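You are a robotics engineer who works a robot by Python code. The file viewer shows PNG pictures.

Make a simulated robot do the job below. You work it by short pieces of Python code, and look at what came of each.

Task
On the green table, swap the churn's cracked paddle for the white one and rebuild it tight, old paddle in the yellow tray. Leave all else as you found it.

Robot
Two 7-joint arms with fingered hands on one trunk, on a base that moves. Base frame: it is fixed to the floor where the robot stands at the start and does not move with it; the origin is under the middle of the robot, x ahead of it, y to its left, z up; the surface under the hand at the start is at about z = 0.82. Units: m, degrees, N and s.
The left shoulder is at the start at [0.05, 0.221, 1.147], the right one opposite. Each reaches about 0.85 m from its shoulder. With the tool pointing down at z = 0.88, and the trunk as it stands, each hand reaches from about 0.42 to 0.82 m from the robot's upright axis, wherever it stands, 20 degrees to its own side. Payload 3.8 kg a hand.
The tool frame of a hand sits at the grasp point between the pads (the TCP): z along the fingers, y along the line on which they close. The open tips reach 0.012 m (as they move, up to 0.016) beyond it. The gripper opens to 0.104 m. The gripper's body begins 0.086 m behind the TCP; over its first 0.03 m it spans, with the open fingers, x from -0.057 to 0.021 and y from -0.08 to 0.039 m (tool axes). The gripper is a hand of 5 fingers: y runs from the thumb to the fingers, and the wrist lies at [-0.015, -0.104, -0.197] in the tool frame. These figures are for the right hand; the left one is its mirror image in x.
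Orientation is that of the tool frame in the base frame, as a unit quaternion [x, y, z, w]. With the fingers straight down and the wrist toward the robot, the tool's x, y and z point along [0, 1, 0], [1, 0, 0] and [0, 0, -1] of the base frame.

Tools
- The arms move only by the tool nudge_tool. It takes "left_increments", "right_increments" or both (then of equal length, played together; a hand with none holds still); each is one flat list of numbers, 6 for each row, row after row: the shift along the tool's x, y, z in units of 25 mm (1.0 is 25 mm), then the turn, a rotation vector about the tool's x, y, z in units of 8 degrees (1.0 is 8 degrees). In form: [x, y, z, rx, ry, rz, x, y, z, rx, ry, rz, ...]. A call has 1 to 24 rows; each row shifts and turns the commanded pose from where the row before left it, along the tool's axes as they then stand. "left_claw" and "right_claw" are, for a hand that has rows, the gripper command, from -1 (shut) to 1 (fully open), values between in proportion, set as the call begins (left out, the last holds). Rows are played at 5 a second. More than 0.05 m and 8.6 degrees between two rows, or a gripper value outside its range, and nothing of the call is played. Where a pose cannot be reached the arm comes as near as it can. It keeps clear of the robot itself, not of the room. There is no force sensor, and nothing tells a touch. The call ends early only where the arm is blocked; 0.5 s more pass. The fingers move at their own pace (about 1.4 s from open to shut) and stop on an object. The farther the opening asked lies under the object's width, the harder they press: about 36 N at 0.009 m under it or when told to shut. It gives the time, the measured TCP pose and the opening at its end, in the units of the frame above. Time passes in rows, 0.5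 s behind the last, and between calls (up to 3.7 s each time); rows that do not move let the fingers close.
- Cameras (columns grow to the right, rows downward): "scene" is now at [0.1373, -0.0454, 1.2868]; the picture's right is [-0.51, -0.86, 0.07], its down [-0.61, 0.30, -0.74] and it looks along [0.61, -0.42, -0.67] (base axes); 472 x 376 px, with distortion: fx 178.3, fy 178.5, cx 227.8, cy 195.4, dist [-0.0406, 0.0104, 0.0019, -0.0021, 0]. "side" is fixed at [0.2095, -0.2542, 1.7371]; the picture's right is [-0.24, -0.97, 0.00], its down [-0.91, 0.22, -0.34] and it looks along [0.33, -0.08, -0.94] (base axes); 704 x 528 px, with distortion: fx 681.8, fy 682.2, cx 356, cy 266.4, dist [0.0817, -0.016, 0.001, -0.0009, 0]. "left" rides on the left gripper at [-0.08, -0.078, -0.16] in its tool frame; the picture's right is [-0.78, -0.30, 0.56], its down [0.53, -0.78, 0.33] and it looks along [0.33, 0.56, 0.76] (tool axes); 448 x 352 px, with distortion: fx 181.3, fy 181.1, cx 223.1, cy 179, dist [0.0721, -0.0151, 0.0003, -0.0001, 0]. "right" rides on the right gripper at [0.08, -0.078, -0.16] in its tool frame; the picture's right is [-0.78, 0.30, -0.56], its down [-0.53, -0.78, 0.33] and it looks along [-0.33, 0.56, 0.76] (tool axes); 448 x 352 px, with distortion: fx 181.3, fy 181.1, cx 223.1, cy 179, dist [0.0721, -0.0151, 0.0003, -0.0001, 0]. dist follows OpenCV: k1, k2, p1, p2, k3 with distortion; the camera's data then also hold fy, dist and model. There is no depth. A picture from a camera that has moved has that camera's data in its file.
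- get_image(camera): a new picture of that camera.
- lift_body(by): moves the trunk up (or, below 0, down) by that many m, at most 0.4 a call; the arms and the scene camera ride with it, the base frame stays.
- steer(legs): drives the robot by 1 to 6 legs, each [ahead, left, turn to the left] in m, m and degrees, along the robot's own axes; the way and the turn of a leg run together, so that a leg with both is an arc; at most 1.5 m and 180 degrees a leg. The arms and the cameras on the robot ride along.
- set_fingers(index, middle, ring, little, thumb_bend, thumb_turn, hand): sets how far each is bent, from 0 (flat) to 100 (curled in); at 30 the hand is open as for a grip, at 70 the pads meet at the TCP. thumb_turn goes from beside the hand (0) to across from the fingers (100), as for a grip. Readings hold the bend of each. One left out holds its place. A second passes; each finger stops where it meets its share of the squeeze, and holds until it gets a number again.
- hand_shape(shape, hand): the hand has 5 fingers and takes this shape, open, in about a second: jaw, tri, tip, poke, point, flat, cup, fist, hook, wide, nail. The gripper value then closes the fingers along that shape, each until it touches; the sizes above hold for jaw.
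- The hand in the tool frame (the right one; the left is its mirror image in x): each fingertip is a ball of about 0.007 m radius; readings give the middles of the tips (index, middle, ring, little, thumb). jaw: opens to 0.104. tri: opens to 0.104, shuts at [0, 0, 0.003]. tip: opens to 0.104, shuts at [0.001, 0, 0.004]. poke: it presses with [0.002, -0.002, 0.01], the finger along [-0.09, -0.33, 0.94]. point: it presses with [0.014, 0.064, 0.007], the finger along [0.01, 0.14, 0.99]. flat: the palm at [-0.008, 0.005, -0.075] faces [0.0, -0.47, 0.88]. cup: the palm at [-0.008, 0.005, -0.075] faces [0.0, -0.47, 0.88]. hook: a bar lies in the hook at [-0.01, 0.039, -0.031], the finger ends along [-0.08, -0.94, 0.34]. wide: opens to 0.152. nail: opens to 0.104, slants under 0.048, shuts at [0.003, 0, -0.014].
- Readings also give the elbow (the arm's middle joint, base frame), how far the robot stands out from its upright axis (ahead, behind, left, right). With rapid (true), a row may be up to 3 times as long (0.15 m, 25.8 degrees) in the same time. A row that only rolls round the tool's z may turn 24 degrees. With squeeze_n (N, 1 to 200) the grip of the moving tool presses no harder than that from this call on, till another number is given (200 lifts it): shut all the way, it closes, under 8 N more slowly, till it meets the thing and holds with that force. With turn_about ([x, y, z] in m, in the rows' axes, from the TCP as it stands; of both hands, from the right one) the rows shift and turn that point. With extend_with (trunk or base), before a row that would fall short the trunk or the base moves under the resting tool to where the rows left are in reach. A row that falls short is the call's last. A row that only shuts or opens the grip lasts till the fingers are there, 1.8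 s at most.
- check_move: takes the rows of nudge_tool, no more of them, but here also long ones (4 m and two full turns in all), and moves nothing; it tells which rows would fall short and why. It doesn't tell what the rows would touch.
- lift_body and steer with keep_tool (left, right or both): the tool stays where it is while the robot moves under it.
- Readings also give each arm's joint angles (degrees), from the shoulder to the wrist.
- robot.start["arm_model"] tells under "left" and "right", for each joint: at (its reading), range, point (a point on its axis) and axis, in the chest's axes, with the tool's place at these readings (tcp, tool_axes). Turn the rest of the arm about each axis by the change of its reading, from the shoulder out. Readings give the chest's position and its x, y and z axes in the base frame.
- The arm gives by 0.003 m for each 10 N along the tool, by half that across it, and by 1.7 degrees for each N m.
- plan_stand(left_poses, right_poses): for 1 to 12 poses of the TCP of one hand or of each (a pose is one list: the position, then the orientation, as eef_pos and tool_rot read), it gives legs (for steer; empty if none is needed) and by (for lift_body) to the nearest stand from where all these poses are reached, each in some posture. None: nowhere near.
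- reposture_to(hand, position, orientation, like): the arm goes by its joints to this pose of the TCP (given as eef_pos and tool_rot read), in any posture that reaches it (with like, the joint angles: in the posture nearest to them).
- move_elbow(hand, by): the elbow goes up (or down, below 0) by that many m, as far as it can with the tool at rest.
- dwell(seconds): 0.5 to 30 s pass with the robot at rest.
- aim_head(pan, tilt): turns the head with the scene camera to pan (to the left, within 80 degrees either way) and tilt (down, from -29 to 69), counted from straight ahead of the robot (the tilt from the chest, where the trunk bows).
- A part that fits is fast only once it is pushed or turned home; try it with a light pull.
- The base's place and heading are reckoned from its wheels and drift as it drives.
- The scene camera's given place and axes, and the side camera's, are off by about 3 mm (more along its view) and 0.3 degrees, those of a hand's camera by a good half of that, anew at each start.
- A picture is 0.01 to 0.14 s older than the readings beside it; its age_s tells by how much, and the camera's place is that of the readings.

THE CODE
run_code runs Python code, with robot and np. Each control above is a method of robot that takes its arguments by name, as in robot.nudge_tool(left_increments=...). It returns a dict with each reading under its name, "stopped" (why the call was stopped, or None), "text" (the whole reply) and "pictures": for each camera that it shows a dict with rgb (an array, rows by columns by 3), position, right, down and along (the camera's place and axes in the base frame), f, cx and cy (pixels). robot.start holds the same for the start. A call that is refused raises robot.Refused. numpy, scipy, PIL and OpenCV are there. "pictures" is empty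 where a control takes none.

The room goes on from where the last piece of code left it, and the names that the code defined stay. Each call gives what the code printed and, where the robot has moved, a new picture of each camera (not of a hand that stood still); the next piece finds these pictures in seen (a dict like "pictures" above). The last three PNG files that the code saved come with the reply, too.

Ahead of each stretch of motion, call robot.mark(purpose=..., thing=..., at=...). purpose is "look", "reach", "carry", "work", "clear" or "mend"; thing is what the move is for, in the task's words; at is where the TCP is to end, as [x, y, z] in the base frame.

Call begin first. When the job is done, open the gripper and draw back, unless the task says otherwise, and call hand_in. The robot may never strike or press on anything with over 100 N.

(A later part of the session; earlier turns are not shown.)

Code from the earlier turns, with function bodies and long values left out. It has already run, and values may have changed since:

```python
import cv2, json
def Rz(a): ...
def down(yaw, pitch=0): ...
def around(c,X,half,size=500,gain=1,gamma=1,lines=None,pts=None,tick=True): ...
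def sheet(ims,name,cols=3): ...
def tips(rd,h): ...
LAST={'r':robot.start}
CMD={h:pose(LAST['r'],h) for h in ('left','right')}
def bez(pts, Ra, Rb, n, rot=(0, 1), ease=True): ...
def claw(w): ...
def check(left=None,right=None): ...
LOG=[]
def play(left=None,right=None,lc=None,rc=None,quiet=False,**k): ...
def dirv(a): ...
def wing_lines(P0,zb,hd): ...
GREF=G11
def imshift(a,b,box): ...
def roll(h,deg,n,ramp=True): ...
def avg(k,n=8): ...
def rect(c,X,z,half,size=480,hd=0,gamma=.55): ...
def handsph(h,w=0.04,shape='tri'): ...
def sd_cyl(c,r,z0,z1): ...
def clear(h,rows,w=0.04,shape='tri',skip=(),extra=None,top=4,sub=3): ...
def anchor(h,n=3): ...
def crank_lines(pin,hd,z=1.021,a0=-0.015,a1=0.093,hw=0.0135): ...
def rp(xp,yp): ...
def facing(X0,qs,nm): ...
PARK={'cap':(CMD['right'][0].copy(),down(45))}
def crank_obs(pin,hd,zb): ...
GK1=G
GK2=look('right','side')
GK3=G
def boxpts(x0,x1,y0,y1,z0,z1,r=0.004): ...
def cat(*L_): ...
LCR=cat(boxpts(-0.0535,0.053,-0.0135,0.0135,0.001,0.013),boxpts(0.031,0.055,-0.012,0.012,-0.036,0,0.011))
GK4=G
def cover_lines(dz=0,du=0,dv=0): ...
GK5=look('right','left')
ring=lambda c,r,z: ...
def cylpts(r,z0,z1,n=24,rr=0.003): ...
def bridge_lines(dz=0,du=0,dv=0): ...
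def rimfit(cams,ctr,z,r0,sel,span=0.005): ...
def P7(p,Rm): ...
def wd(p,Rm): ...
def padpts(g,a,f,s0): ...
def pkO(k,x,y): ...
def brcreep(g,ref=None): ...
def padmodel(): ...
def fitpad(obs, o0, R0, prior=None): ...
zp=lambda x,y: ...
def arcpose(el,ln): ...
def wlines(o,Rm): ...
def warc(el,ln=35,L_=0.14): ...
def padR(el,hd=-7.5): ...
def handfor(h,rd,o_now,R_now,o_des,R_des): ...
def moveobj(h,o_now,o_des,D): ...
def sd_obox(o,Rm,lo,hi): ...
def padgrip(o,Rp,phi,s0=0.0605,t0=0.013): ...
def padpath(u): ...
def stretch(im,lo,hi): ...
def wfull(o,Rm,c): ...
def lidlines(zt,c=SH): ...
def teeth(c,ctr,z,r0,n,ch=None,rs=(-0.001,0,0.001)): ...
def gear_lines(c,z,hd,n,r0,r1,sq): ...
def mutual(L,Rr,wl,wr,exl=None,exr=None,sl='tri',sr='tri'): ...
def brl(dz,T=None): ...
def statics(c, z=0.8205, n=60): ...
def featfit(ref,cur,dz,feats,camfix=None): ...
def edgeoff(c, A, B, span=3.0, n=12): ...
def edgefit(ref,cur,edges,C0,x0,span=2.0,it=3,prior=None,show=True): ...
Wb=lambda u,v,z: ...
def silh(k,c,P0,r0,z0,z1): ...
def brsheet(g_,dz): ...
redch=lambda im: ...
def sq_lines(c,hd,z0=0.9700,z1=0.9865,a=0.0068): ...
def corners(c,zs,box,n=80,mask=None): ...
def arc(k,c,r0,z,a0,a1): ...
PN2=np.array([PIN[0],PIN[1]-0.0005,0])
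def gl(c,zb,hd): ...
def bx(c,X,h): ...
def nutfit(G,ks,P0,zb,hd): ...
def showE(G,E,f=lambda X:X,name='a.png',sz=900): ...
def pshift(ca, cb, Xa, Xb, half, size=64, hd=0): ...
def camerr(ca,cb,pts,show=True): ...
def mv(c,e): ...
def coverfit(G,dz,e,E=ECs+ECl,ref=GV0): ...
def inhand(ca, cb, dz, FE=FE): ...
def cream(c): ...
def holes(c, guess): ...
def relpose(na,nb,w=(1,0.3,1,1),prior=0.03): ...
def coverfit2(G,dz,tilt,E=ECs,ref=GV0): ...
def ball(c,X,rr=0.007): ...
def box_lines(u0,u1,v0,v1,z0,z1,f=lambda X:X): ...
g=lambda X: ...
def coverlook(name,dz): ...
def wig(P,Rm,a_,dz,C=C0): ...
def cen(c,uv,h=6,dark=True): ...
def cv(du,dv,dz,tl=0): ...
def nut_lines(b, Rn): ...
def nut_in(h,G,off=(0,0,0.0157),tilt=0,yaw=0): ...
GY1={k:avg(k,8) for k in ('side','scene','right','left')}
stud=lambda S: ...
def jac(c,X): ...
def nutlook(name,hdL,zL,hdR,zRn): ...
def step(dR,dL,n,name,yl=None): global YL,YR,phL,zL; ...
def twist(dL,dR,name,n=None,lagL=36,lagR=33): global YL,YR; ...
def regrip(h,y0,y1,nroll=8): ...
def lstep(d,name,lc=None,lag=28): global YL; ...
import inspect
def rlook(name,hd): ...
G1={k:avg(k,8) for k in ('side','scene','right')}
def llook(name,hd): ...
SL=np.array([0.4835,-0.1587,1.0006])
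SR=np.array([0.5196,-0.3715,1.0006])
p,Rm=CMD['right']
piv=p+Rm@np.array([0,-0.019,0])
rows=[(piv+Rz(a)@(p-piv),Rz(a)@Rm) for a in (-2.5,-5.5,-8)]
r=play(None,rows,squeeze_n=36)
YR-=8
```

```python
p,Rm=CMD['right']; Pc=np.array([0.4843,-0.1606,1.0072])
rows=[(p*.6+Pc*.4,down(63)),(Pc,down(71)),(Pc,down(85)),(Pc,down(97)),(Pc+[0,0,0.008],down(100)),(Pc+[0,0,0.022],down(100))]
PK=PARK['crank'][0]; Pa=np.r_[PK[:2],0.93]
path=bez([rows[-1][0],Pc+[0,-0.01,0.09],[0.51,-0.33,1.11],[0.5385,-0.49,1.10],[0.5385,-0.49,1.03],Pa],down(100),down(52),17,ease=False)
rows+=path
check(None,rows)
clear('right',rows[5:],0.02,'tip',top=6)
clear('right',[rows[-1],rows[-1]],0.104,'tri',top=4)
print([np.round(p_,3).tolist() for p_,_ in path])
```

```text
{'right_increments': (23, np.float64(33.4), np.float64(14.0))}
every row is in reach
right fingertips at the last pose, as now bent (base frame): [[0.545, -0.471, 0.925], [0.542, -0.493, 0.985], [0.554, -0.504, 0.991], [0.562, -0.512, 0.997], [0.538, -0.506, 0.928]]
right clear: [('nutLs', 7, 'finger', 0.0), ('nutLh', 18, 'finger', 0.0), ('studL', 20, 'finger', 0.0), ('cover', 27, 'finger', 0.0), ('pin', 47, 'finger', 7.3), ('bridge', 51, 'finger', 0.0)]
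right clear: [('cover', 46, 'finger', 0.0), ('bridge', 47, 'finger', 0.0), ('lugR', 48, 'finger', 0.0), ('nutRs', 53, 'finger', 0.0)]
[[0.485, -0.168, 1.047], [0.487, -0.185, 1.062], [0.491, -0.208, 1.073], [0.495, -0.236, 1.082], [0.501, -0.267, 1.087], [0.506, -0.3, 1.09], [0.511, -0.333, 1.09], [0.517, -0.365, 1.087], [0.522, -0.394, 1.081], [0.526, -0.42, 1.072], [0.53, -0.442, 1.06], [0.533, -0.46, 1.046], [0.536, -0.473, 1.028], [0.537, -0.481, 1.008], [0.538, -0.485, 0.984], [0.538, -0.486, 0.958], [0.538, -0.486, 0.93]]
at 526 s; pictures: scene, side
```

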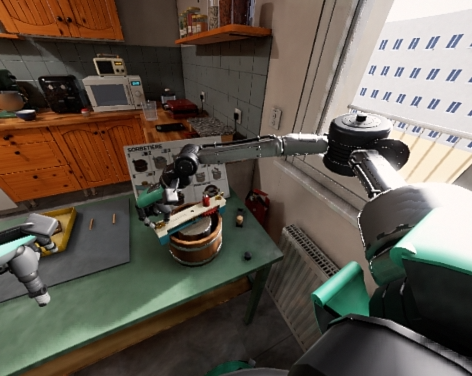

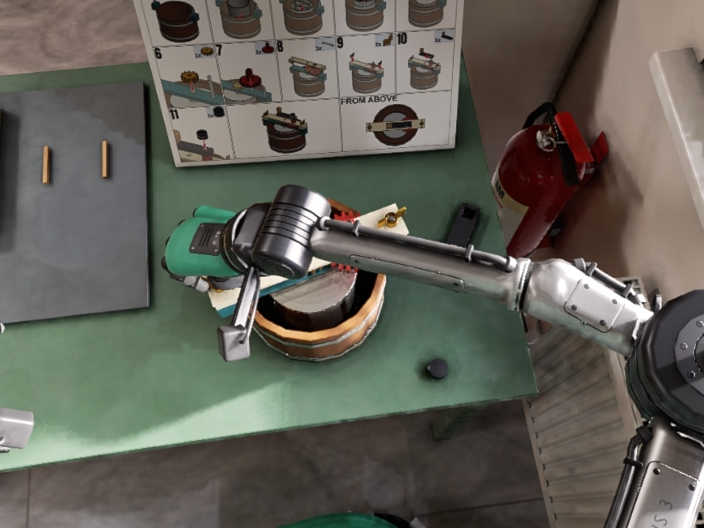

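```python
Pc=np.array([0.4853,-0.1606,1.0072])
rows=[(p*.6+Pc*.4,down(63)),(Pc,down(71)),(Pc,down(87)),(Pc,down(101)),(Pc+[0,0,0.008],down(105)),(Pc+[0,0,0.023],down(105))]
rows+=bez([rows[-1][0],Pc+[0,-0.01,0.09],[0.51,-0.33,1.11],[0.5385,-0.49,1.10],[0.5385,-0.49,1.03],Pa],down(105),down(52),17,ease=False)
robot.mark(purpose='reach',thing='crank',at=PK.tolist())
r=play(None,rows)
r=robot.hand_shape(shape='tri',hand='right'); LAST['r']=r; print(r['stopped'],r['right_fingertips'])
GA={k:avg(k,10) for k in ('side','scene','right')}
for nm,box in (('nutL',(208,281,240,310)),('text',(245,258,295,285)),('hole',(296,246,320,264)),('hub',(336,214,362,248)),('tubfront',(280,335,350,365)),('cap',(420,355,452,385))):
    try: print(nm,imshift(G1['side']['rgb'],GA['side']['rgb'],box))
    except Exception as e: print(nm,'fail')
sheet([around(GA['side'],SL+[0,0,0.005],0.03,600,gamma=.8,lines=wing_lines(SL,0.9913,-118)),around(GA['side'],np.r_[PN2[:2],1.02],0.03,600,gamma=.8,lines=sq_lines(PN2,9,1.008,1.024,0.016)),around(GA['side'],SR+[0,0,0.005],0.03,600,gamma=.8,lines=wing_lines(SR,0.9913,-70))],'a.png',3)
```

```text
t 530.9 stopped None
  right cmd [ 0.5385 -0.4855  0.93  ] err mm [-0.3  0.5 -2.3] deg [-0.2 -0.2  0.1] open 0.0208 q [86, 67, -98, 72, 125, -52, -62] tips [0.0007, 0.0174, 0.0039] [0.0001, -0.0177, 0.0028]
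None [[0.0078, 0.0581, 0.0027], [-0.009, 0.0539, 0.0044], [-0.0242, -0.0069, -0.0562], [-0.0357, -0.0078, -0.0622], [0.0006, -0.0591, 0.0016]]
nutL (array([-1.65, -4.58], dtype=float32), 0.966)
text (array([-0.94, -2.65], dtype=float32), 0.977)
hole (array([-0.11, -1.62], dtype=float32), 0.991)
hub (array([ 0.29, -0.1 ], dtype=float32), 0.949)
tubfront (array([-0.29, -1.74], dtype=float32), 0.963)
cap (array([-0.08, -0.05], dtype=float32), 0.994)
at 532 s; pictures: scene, right, side, a.png
```

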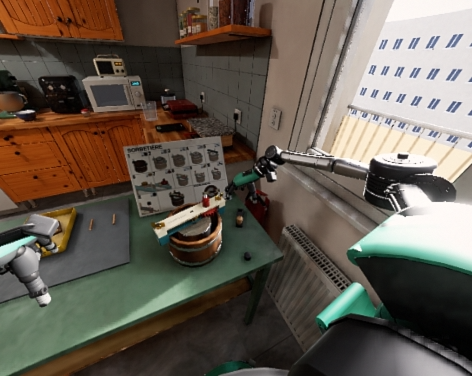

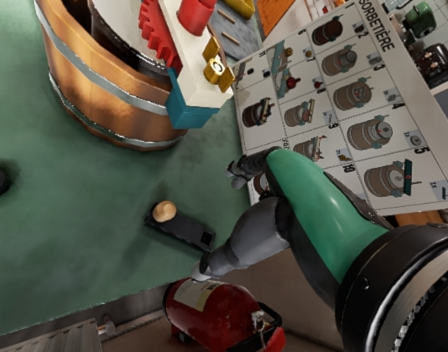

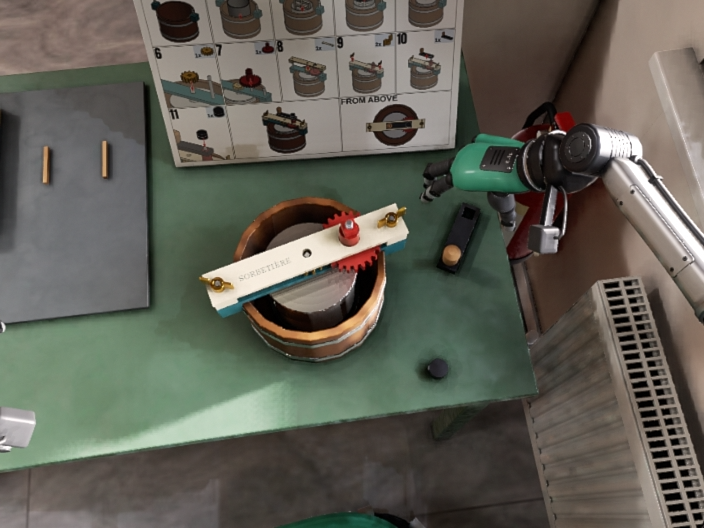

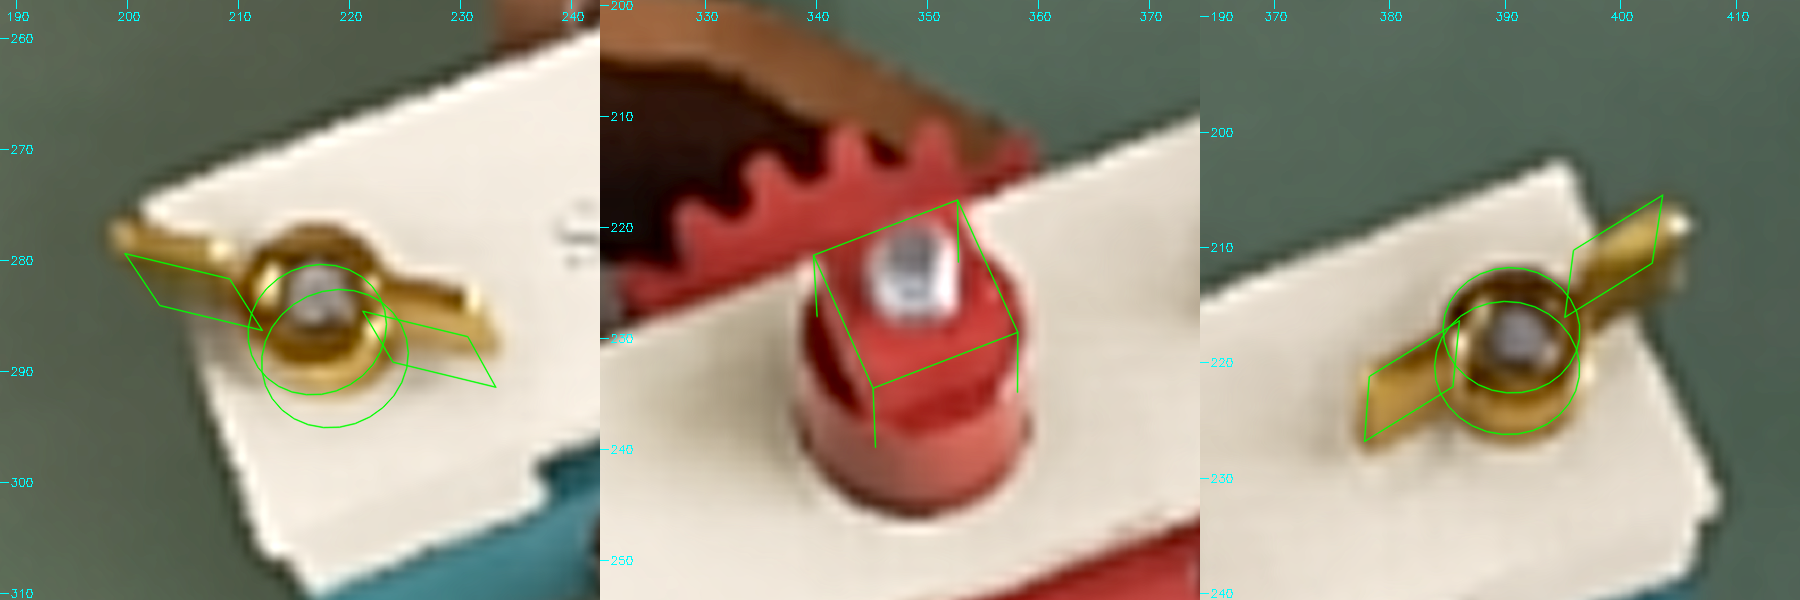

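```python
def rectl(c,X,z,half,lines=(),size=600,hd=0,gamma=.8):
    im=np.ascontiguousarray(rect(c,X,z,half,size,hd,gamma)); e1=dirv(hd-90); e2=-dirv(hd)
    for Ln in lines:
        Q=np.array(Ln)-np.r_[X[:2],z]; uv=np.c_[Q@e1,Q@e2]/half*(size-1)/2+(size-1)/2
        cv2.polylines(im,[(uv*16).astype(np.int32)],False,(0,255,0),1,cv2.LINE_AA,4)
    return im
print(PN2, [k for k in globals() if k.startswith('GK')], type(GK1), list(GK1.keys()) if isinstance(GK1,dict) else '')
ims=[]
for g in (GY1,GA):
    ims.append(rectl(g['side'],PN2,1.024,0.018,[sq_lines(PN2,9,1.024,1.024,0.016)[0]]))
ims.append(rectl(GA['side'],PN2,1.024,0.018))
for g in (GREF,GY1,GA):
    ims.append(rectl(g['side'],PN2,1.031,0.012,[ring(np.r_[PN2[:2],1.031],0.0045)]))
sheet(ims,'a.png',3)
for box in ((342,218,356,230),(336,232,362,248)):
    try: print(imshift(GY1['side']['rgb'],GA['side']['rgb'],box))
    except Exception as e: print('fail')
```

```text
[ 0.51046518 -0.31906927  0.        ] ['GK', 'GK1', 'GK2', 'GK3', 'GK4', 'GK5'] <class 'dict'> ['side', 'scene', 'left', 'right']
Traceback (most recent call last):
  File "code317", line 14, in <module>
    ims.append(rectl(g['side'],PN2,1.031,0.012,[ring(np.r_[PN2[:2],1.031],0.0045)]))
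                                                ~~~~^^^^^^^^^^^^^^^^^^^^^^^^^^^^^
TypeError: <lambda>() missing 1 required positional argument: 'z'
at 532 s; pictures: none, as the robot has not moved
```

```python
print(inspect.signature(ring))
ims=ims[:3]
for g in (GREF,GY1,GA):
    ims.append(rectl(g['side'],PN2,1.031,0.012,[ring(PN2,0.0045,1.031)]))
sheet(ims,'a.png',3)
for box in ((342,218,356,230),(336,232,362,248)):
    try: print(imshift(GY1['side']['rgb'],GA['side']['rgb'],box))
    except Exception as e: print('fail')
```

```text
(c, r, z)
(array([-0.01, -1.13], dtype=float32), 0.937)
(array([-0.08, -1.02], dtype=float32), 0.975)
at 532 s; pictures: a.png
```

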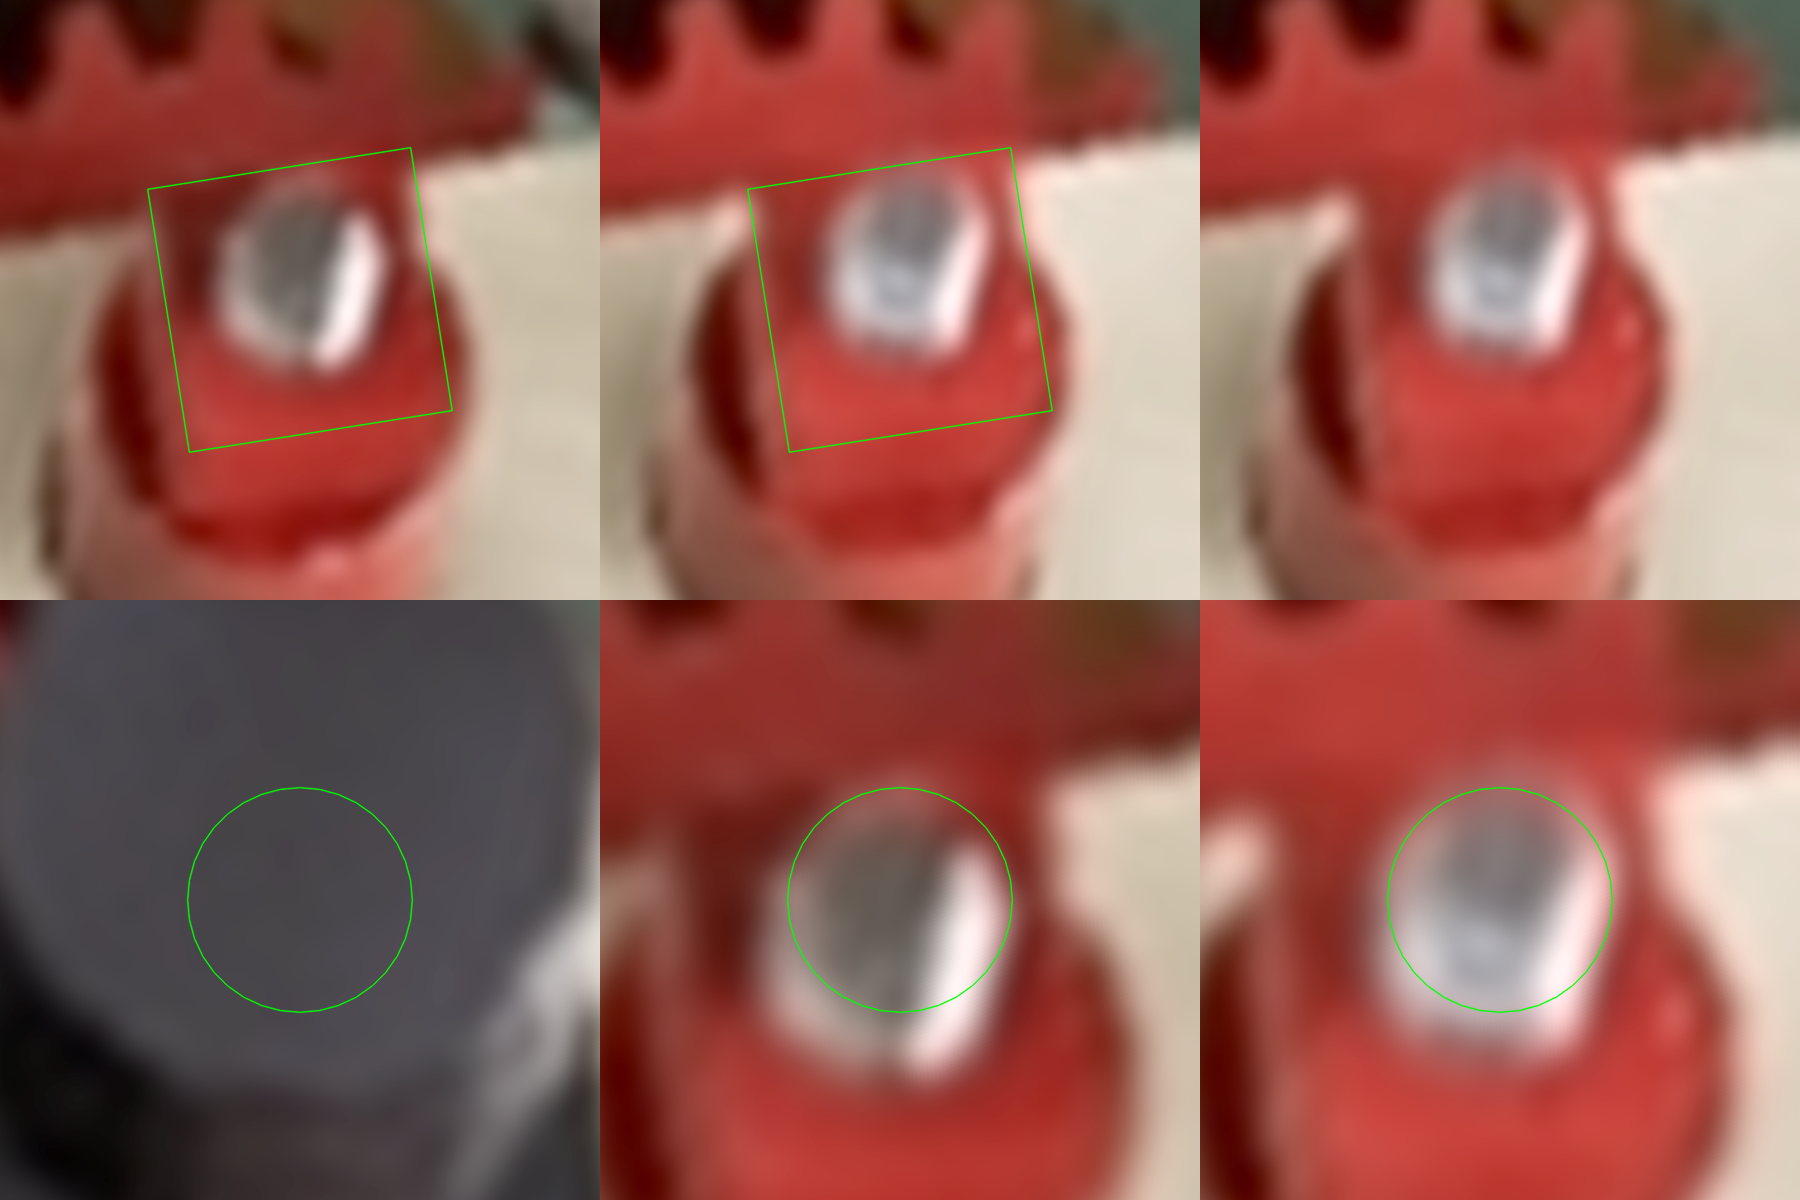

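```python
ims=[around(g['side'],np.r_[PN2[:2],1.03],0.035,480,gamma=.6) for g in (GK1,GK2,GK3,GK4)]
ims+=[around(g['right'],np.r_[PN2[:2],1.03],0.045,480,gamma=.6) for g in (GK1,GK2,GK3)]
ims.append(around(GK5['side'],np.r_[PN2[:2],1.03],0.035,480,gamma=.6))
sheet(ims,'a.png',4)
for l in LOG:
    if l[1]=='right' and 193<l[0]<215:
        Rm=l[2][1]; yaw=np.degrees(np.arctan2(Rm[1,1],Rm[0,1]))
        print(l[0],l[2][0].round(4),round(yaw,1),l[3].round(1),l[4].round(2))
for g in (GK1,GK2,GK3,GK4,GK5): print(g['right']['position'])
```

```text
Traceback (most recent call last):
  File "code319", line 4, in <module>
    ims.append(around(GK5['side'],np.r_[PN2[:2],1.03],0.035,480,gamma=.6))
                      ~~~^^^^^^^^
KeyError: 'side'
at 532 s; pictures: none, as the robot has not moved
```

```python
sheet(ims+[around(GA['side'],np.r_[PN2[:2],1.03],0.035,480,gamma=.6)],'a.png',4)
for l in LOG:
    if l[1]=='right' and 193<l[0]<215:
        Rm=l[2][1]; yaw=np.degrees(np.arctan2(Rm[1,1],Rm[0,1]))
        print(l[0],l[2][0].round(4),round(yaw,1),l[3].round(1),l[4].round(2))
for g in (GK1,GK2,GK3,GK4): print(g['right']['position'])
```

```text
193.2 [ 0.363  -0.401   0.8325] 45.0 [-0.6 -4.3  2.4] [0.04 0.11 0.33]
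198.1 [ 0.4738 -0.3345  1.0208] 113.4 [0.5 0.3 0.2] [ 0.02 -0.11 -0.33]
199.8 [ 0.4738 -0.3345  1.0208] 113.4 [0.2 0.2 0.2] [ 0.02 -0.11 -0.33]
200.8 [ 0.4738 -0.3345  1.0268] 113.4 [-0.5 -0.1  2.2] [ 0.05 -0.22 -0.33]
206.0 [ 0.538  -0.487   0.8455] 52.0 [0.3 1.6 2. ] [-0.18 -0.18  0.08]
207.8 [ 0.538  -0.487   0.8323] 52.0 [0.5 1.5 1.3] [-0.15 -0.07  0.08]
209.7 [ 0.538  -0.487   0.8323] 52.0 [0.8 1.4 0.9] [-0.18 -0.18  0.08]
211.0 [ 0.538  -0.4894  0.8923] 52.0 [ 2.3 -0.3  1.7] [-0.18 -0.18  0.08]
[ 0.43131372 -0.4366981   1.18172681]
[ 0.43091335 -0.4367979   1.18162674]
[ 0.43041272 -0.43799779  1.18892606]
[ 0.4247487  -0.49678139  1.00692603]
at 532 s; pictures: a.png
```

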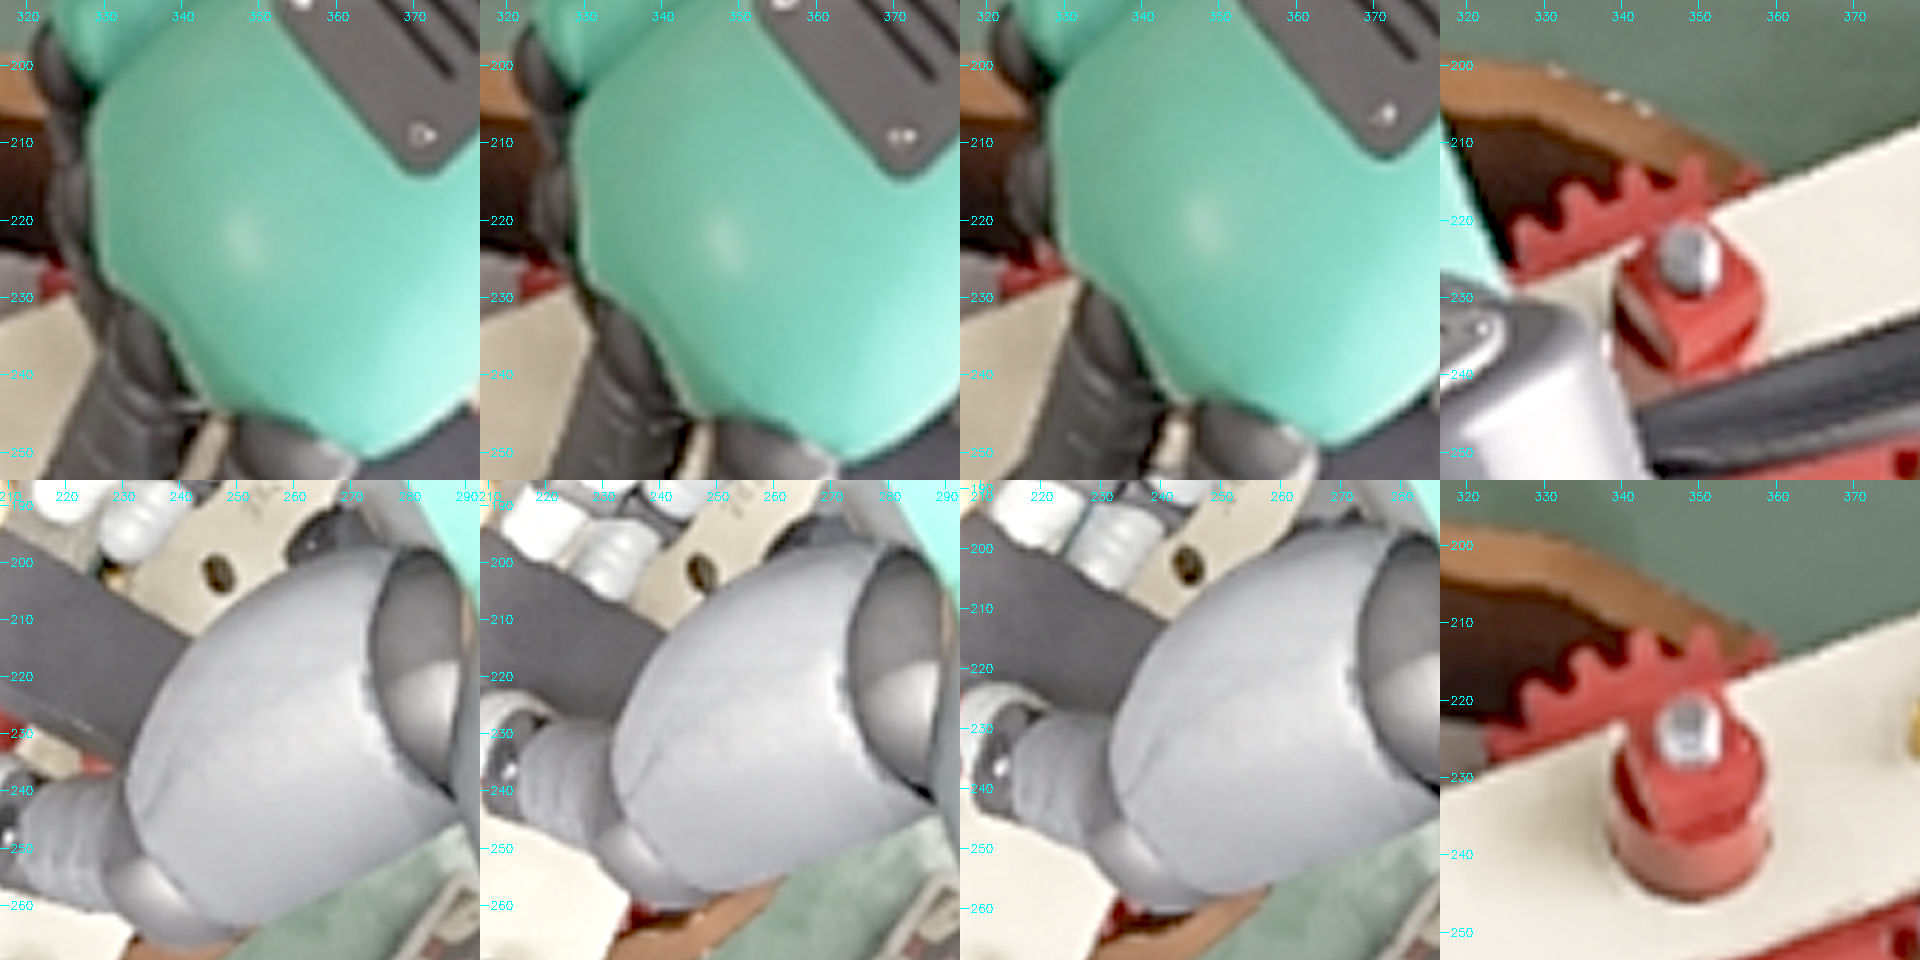

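```python
names=[k for k,v in globals().items() if isinstance(v,dict) and 'side' in v and isinstance(v['side'],dict) and 'rgb' in v['side']]
print(names)
PKh=PK[:2]-0.040*dirv(142)[:2]
cl=crank_lines(PKh,142,0.8325)+[sq_lines(PKh,142,0.8325,0.8325,0.017)[0]]
ims=[rectl(GA['side'],PK,0.8325,0.07,cl,900,52,.45),rectl(GA['right'],PK,0.8325,0.07,cl,900,52,.45)]
sheet(ims,'a.png',2)
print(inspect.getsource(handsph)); print(LCR)
```

```text
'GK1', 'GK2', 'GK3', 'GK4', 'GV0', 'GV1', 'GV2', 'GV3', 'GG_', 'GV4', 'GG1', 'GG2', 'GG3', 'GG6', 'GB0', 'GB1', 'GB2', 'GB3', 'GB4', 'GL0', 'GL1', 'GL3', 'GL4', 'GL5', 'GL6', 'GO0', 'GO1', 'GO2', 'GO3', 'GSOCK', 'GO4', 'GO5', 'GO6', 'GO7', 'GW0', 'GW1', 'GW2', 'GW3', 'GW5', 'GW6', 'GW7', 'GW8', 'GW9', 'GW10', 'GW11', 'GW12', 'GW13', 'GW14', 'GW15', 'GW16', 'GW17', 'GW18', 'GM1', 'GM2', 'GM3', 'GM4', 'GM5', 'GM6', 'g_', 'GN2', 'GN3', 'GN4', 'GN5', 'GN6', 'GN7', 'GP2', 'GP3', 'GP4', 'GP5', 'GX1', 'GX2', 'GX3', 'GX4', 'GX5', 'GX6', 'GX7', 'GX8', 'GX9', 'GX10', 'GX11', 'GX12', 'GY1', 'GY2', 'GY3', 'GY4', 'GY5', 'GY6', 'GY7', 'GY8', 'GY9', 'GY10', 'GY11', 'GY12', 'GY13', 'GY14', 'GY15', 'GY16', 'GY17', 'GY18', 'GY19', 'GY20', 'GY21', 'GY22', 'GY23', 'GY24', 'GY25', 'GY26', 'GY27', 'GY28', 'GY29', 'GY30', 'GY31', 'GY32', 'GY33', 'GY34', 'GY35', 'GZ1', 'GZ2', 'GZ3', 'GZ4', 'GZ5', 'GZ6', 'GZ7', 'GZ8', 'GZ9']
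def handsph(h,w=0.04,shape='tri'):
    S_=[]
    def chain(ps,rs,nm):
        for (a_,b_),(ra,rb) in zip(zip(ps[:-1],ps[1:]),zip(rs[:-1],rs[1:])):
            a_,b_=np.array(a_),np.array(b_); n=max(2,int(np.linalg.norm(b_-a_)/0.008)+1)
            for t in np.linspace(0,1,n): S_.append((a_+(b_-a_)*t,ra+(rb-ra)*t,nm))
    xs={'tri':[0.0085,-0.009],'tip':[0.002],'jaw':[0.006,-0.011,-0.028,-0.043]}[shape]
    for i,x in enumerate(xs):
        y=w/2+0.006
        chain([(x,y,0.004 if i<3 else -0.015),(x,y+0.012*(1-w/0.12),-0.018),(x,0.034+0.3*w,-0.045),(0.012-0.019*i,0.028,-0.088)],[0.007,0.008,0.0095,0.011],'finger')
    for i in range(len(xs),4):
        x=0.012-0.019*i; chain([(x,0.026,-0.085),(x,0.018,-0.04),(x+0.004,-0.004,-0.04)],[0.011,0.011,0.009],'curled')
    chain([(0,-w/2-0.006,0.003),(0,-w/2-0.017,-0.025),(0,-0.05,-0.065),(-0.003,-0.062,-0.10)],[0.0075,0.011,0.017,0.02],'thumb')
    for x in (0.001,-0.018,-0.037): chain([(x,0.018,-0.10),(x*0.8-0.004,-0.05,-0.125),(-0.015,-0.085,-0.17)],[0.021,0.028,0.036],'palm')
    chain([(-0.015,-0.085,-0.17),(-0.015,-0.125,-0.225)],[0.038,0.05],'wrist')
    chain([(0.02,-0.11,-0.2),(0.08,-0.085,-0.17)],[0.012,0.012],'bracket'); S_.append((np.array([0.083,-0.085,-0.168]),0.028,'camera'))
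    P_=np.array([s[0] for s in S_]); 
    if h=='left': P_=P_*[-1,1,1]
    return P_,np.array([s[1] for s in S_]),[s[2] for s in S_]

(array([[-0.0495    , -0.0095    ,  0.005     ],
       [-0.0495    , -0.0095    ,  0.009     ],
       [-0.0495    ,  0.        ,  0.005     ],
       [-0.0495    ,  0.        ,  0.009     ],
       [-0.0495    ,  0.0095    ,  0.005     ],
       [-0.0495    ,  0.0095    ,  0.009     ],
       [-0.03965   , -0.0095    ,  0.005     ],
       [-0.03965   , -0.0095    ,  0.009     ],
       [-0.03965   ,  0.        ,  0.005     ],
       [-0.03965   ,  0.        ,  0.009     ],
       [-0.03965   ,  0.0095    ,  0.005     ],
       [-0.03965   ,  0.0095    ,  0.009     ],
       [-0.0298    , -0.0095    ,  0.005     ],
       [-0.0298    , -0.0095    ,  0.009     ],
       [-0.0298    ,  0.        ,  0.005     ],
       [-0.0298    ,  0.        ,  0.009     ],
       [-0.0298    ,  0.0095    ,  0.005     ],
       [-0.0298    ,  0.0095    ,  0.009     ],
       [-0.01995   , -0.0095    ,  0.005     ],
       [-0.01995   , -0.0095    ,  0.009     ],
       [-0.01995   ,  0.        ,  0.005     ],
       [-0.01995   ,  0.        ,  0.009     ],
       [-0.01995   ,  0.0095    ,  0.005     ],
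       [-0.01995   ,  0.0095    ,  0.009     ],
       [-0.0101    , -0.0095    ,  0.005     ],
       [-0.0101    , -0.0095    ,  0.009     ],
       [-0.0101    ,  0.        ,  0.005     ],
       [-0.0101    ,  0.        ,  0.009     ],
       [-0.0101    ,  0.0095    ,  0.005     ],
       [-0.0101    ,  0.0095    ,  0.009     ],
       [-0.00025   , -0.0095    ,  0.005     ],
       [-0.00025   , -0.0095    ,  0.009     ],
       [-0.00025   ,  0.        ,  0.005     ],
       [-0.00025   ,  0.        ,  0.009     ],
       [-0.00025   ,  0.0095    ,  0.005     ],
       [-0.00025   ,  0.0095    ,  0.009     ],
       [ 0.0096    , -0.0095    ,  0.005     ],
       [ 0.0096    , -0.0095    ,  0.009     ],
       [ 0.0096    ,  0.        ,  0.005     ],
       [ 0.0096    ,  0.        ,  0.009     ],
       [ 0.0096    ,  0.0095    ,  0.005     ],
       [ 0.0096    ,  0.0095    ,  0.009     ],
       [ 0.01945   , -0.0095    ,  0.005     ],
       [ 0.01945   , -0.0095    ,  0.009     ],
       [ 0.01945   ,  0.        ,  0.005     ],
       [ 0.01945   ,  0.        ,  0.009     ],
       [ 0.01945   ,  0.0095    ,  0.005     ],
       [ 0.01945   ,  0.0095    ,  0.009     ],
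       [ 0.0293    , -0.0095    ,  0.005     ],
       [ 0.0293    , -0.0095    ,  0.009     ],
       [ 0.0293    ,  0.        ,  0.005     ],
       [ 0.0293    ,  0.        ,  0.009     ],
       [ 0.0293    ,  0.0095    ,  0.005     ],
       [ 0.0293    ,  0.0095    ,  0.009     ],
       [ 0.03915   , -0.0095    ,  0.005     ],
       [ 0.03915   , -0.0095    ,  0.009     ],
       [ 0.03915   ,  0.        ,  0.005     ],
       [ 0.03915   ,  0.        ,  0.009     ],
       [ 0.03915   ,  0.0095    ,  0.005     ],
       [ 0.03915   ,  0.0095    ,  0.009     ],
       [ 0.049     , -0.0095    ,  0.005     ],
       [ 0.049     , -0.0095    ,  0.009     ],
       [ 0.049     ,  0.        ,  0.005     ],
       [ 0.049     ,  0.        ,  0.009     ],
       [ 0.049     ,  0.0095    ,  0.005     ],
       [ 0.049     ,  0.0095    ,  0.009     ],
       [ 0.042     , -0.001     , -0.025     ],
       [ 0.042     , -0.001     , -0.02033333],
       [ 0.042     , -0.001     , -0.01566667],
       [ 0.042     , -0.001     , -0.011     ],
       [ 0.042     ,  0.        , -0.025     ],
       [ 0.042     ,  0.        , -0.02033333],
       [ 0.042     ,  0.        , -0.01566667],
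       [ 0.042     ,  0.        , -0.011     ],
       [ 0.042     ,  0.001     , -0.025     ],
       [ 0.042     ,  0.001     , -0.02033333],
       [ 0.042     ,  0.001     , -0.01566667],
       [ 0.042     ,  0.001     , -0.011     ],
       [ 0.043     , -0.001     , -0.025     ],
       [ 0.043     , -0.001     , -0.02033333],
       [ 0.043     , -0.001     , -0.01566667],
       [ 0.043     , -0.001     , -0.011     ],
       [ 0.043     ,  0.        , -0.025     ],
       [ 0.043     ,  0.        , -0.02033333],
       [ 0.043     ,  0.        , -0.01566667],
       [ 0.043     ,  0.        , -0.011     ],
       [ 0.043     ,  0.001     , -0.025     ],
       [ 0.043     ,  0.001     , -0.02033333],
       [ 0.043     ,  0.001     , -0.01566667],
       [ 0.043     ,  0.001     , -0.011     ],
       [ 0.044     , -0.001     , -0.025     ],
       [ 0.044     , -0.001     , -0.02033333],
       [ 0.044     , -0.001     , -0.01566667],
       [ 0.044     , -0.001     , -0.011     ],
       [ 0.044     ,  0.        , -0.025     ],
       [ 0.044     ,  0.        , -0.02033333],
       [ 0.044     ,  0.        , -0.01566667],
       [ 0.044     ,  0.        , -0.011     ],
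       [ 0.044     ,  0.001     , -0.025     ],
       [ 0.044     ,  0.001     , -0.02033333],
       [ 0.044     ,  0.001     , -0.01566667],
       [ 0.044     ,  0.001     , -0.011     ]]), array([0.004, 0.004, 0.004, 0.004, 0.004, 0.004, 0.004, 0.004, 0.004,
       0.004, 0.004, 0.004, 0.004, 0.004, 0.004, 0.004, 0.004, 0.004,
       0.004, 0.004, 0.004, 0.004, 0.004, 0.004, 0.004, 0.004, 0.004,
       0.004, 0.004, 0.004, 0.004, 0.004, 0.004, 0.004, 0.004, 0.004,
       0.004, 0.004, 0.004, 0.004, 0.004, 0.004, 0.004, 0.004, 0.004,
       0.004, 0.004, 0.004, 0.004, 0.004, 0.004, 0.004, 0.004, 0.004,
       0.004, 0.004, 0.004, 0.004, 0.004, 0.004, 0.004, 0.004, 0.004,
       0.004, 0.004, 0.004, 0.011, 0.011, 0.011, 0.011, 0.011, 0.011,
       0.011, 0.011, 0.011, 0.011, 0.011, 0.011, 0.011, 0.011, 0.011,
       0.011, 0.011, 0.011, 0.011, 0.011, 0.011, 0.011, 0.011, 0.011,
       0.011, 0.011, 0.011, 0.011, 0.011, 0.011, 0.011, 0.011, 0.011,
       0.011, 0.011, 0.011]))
at 532 s; pictures: a.png
```

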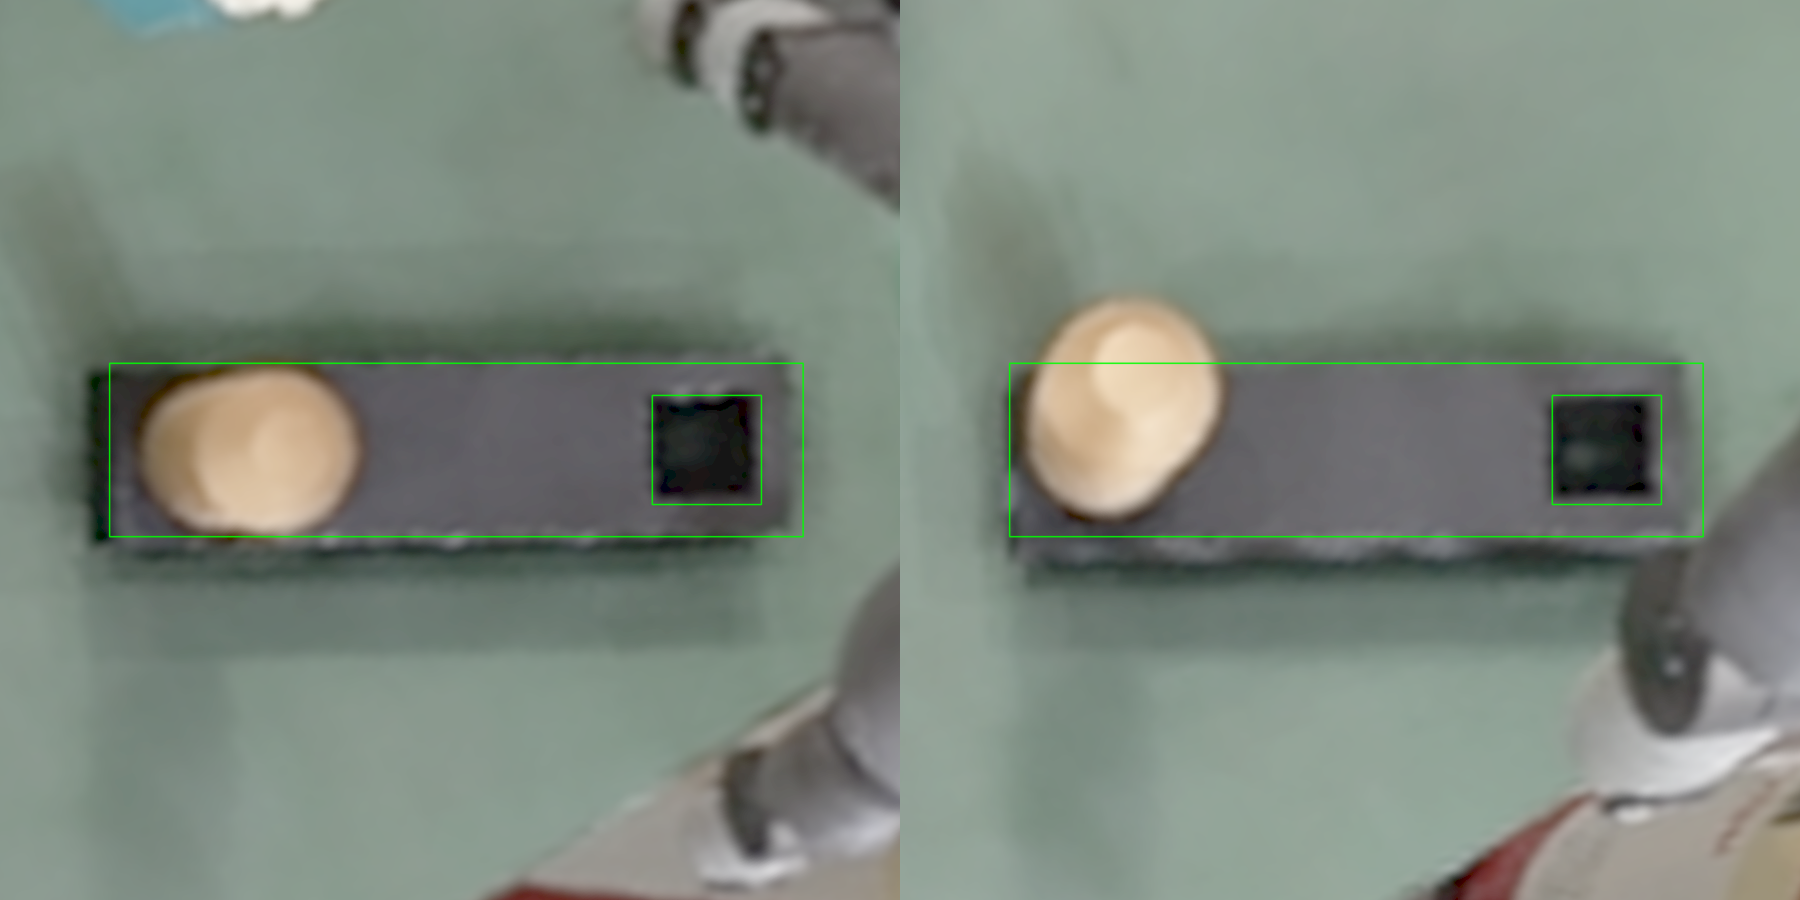

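```python
i=names.index('GK1'); print(names[:i])
sel=[]
for k in names[:i]:
    g=globals()[k]
    if 'right' in g:
        p_=g['right']['position']
        if np.linalg.norm(np.array(p_[:2])-PN2[:2])<0.125 and 1.17<p_[2]<1.25: sel.append(k)
print(sel)
ims=[]
for k in sel[:24]:
    im=around(globals()[k]['side'],np.r_[PN2[:2],1.03],0.11,330,gamma=.6,tick=False); cv2.putText(im,k,(5,20),0,.7,(255,255,0),2); ims.append(im)
sheet(ims,'a.png',6)
```

```text
['seen', 'G0', 'A', 'G1', 'G2', 'G3', 'G', 'G5', 'G6', 'GG', 'G7', 'G8', 'GN1', 'G9', 'G10', 'G11', 'GREF', 'GU0', 'GU1', 'g', 'GU2', 'GU3', 'GU4', 'GU5', 'GU6', 'GA', 'GC1', 'GC2', 'GC3', 'GC4', 'GC5', 'GC6', 'GC8', 'GC9', 'GC10', 'GC11', 'GC12', 'GC13', 'GC14', 'GC15', 'GC16', 'GC17', 'GP0', 'GP1', 'GK']
['G1', 'G3', 'GN1', 'GC1', 'GC2', 'GC3', 'GC4', 'GC5', 'GC6', 'GC8', 'GC9', 'GC10', 'GC11', 'GC12', 'GC13', 'GC14', 'GC15', 'GC16', 'GC17']
at 532 s; pictures: a.png
```

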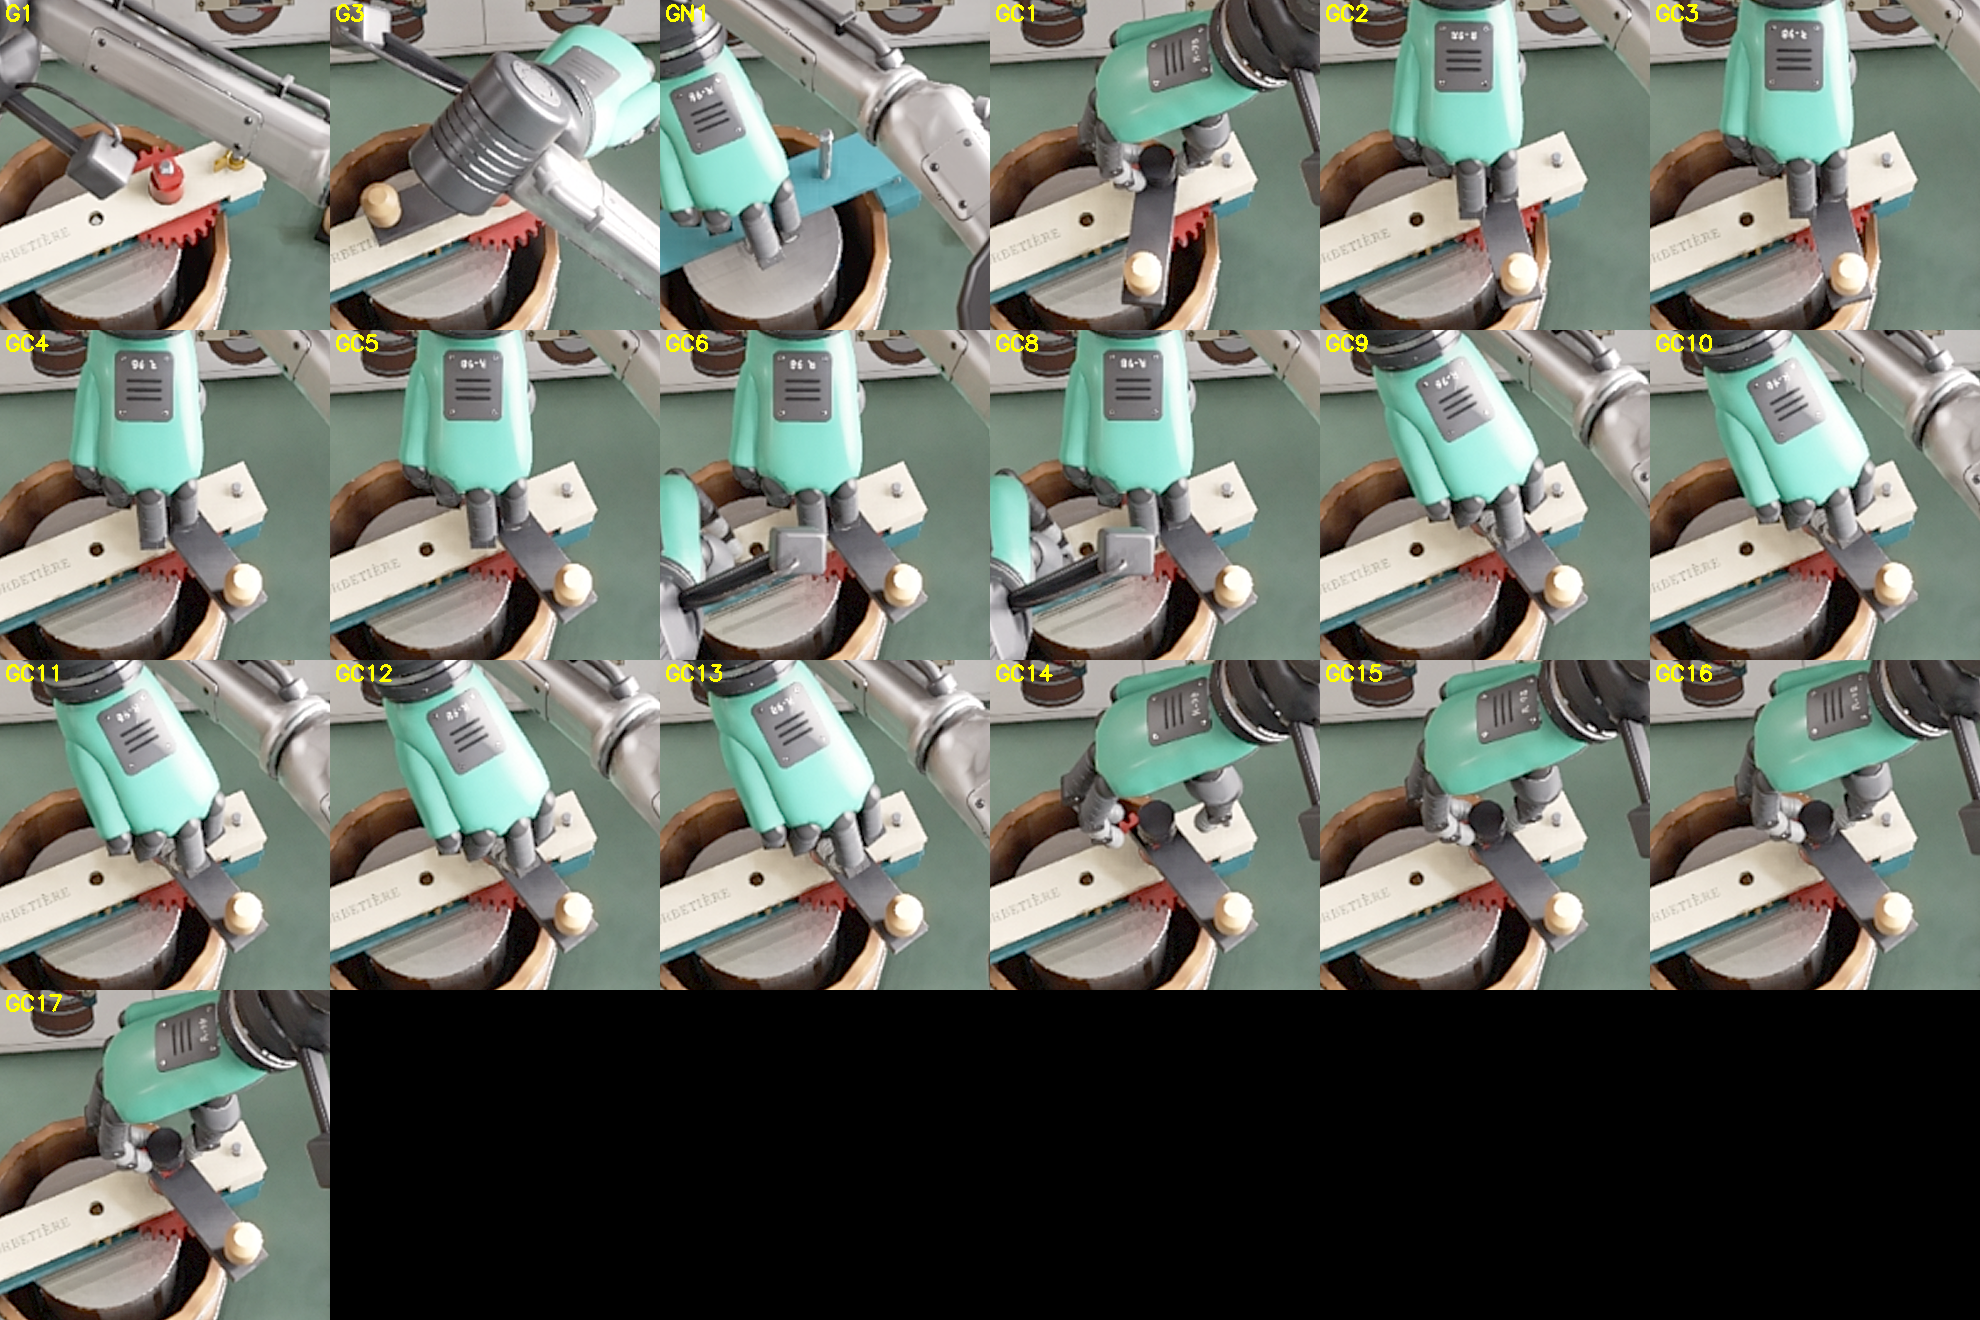

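```python
HOLE=np.r_[PKh,0.8325]+0.0009*dirv(142)+0.0007*dirv(52)
PG=HOLE+0.030*dirv(142); PG[2]=0.8353; PG[:2]-=[-0.0003,0.0005]
rows=bez([CMD['right'][0],np.r_[PG[:2],0.90],np.r_[PG[:2],0.86],PG],down(52),down(52),8)
clear('right',rows,0.046,'tri',top=5)
robot.mark(purpose='reach',thing='crank',at=PG.tolist())
r=play(None,rows,rc=claw(0.046))
GB_={k:avg(k,8) for k in ('side','right')}
def cr_lines(H,hd,ztop):
    return crank_lines(H,hd,ztop,-0.014,0.093,0.014)+[sq_lines(H,hd,ztop,ztop,0.0165)[0]]
T=tips(r,'right'); print(T.round(4))
sheet([around(GB_['right'],PG,0.06,800,gamma=.5,lines=cr_lines(HOLE,142,0.8325)),around(GB_['side'],PG,0.06,800,gamma=.5,lines=cr_lines(HOLE,142,0.8325))],'a.png',2)
```

```text
right clear: [('crank', 6, 'thumb', 7.0), ('knob', 33, 'finger', 3.3), ('bridge', 56, 'finger', 0.0), ('cover', 56, 'finger', 0.0), ('lugR', 56, 'finger', 0.0)]
t 534.0 stopped None
  right cmd [ 0.5464 -0.4911  0.8353] err mm [-1.5  3.3 -1.9] deg [-0.2 -0.2  0.1] open 0.0457 q [74, 58, -97, 58, 134, -47, -76] tips [0.0092, 0.03, 0.0043] [-0.0002, -0.0306, 0.0034]
[[ 0.5561 -0.4585  0.829 ]
 [ 0.5709 -0.4699  0.8293]
 [ 0.5603 -0.5075  0.8891]
 [ 0.5681 -0.5157  0.8958]
 [ 0.5263 -0.5121  0.83  ]]
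at 534 s; pictures: scene, right, side, a.png
```

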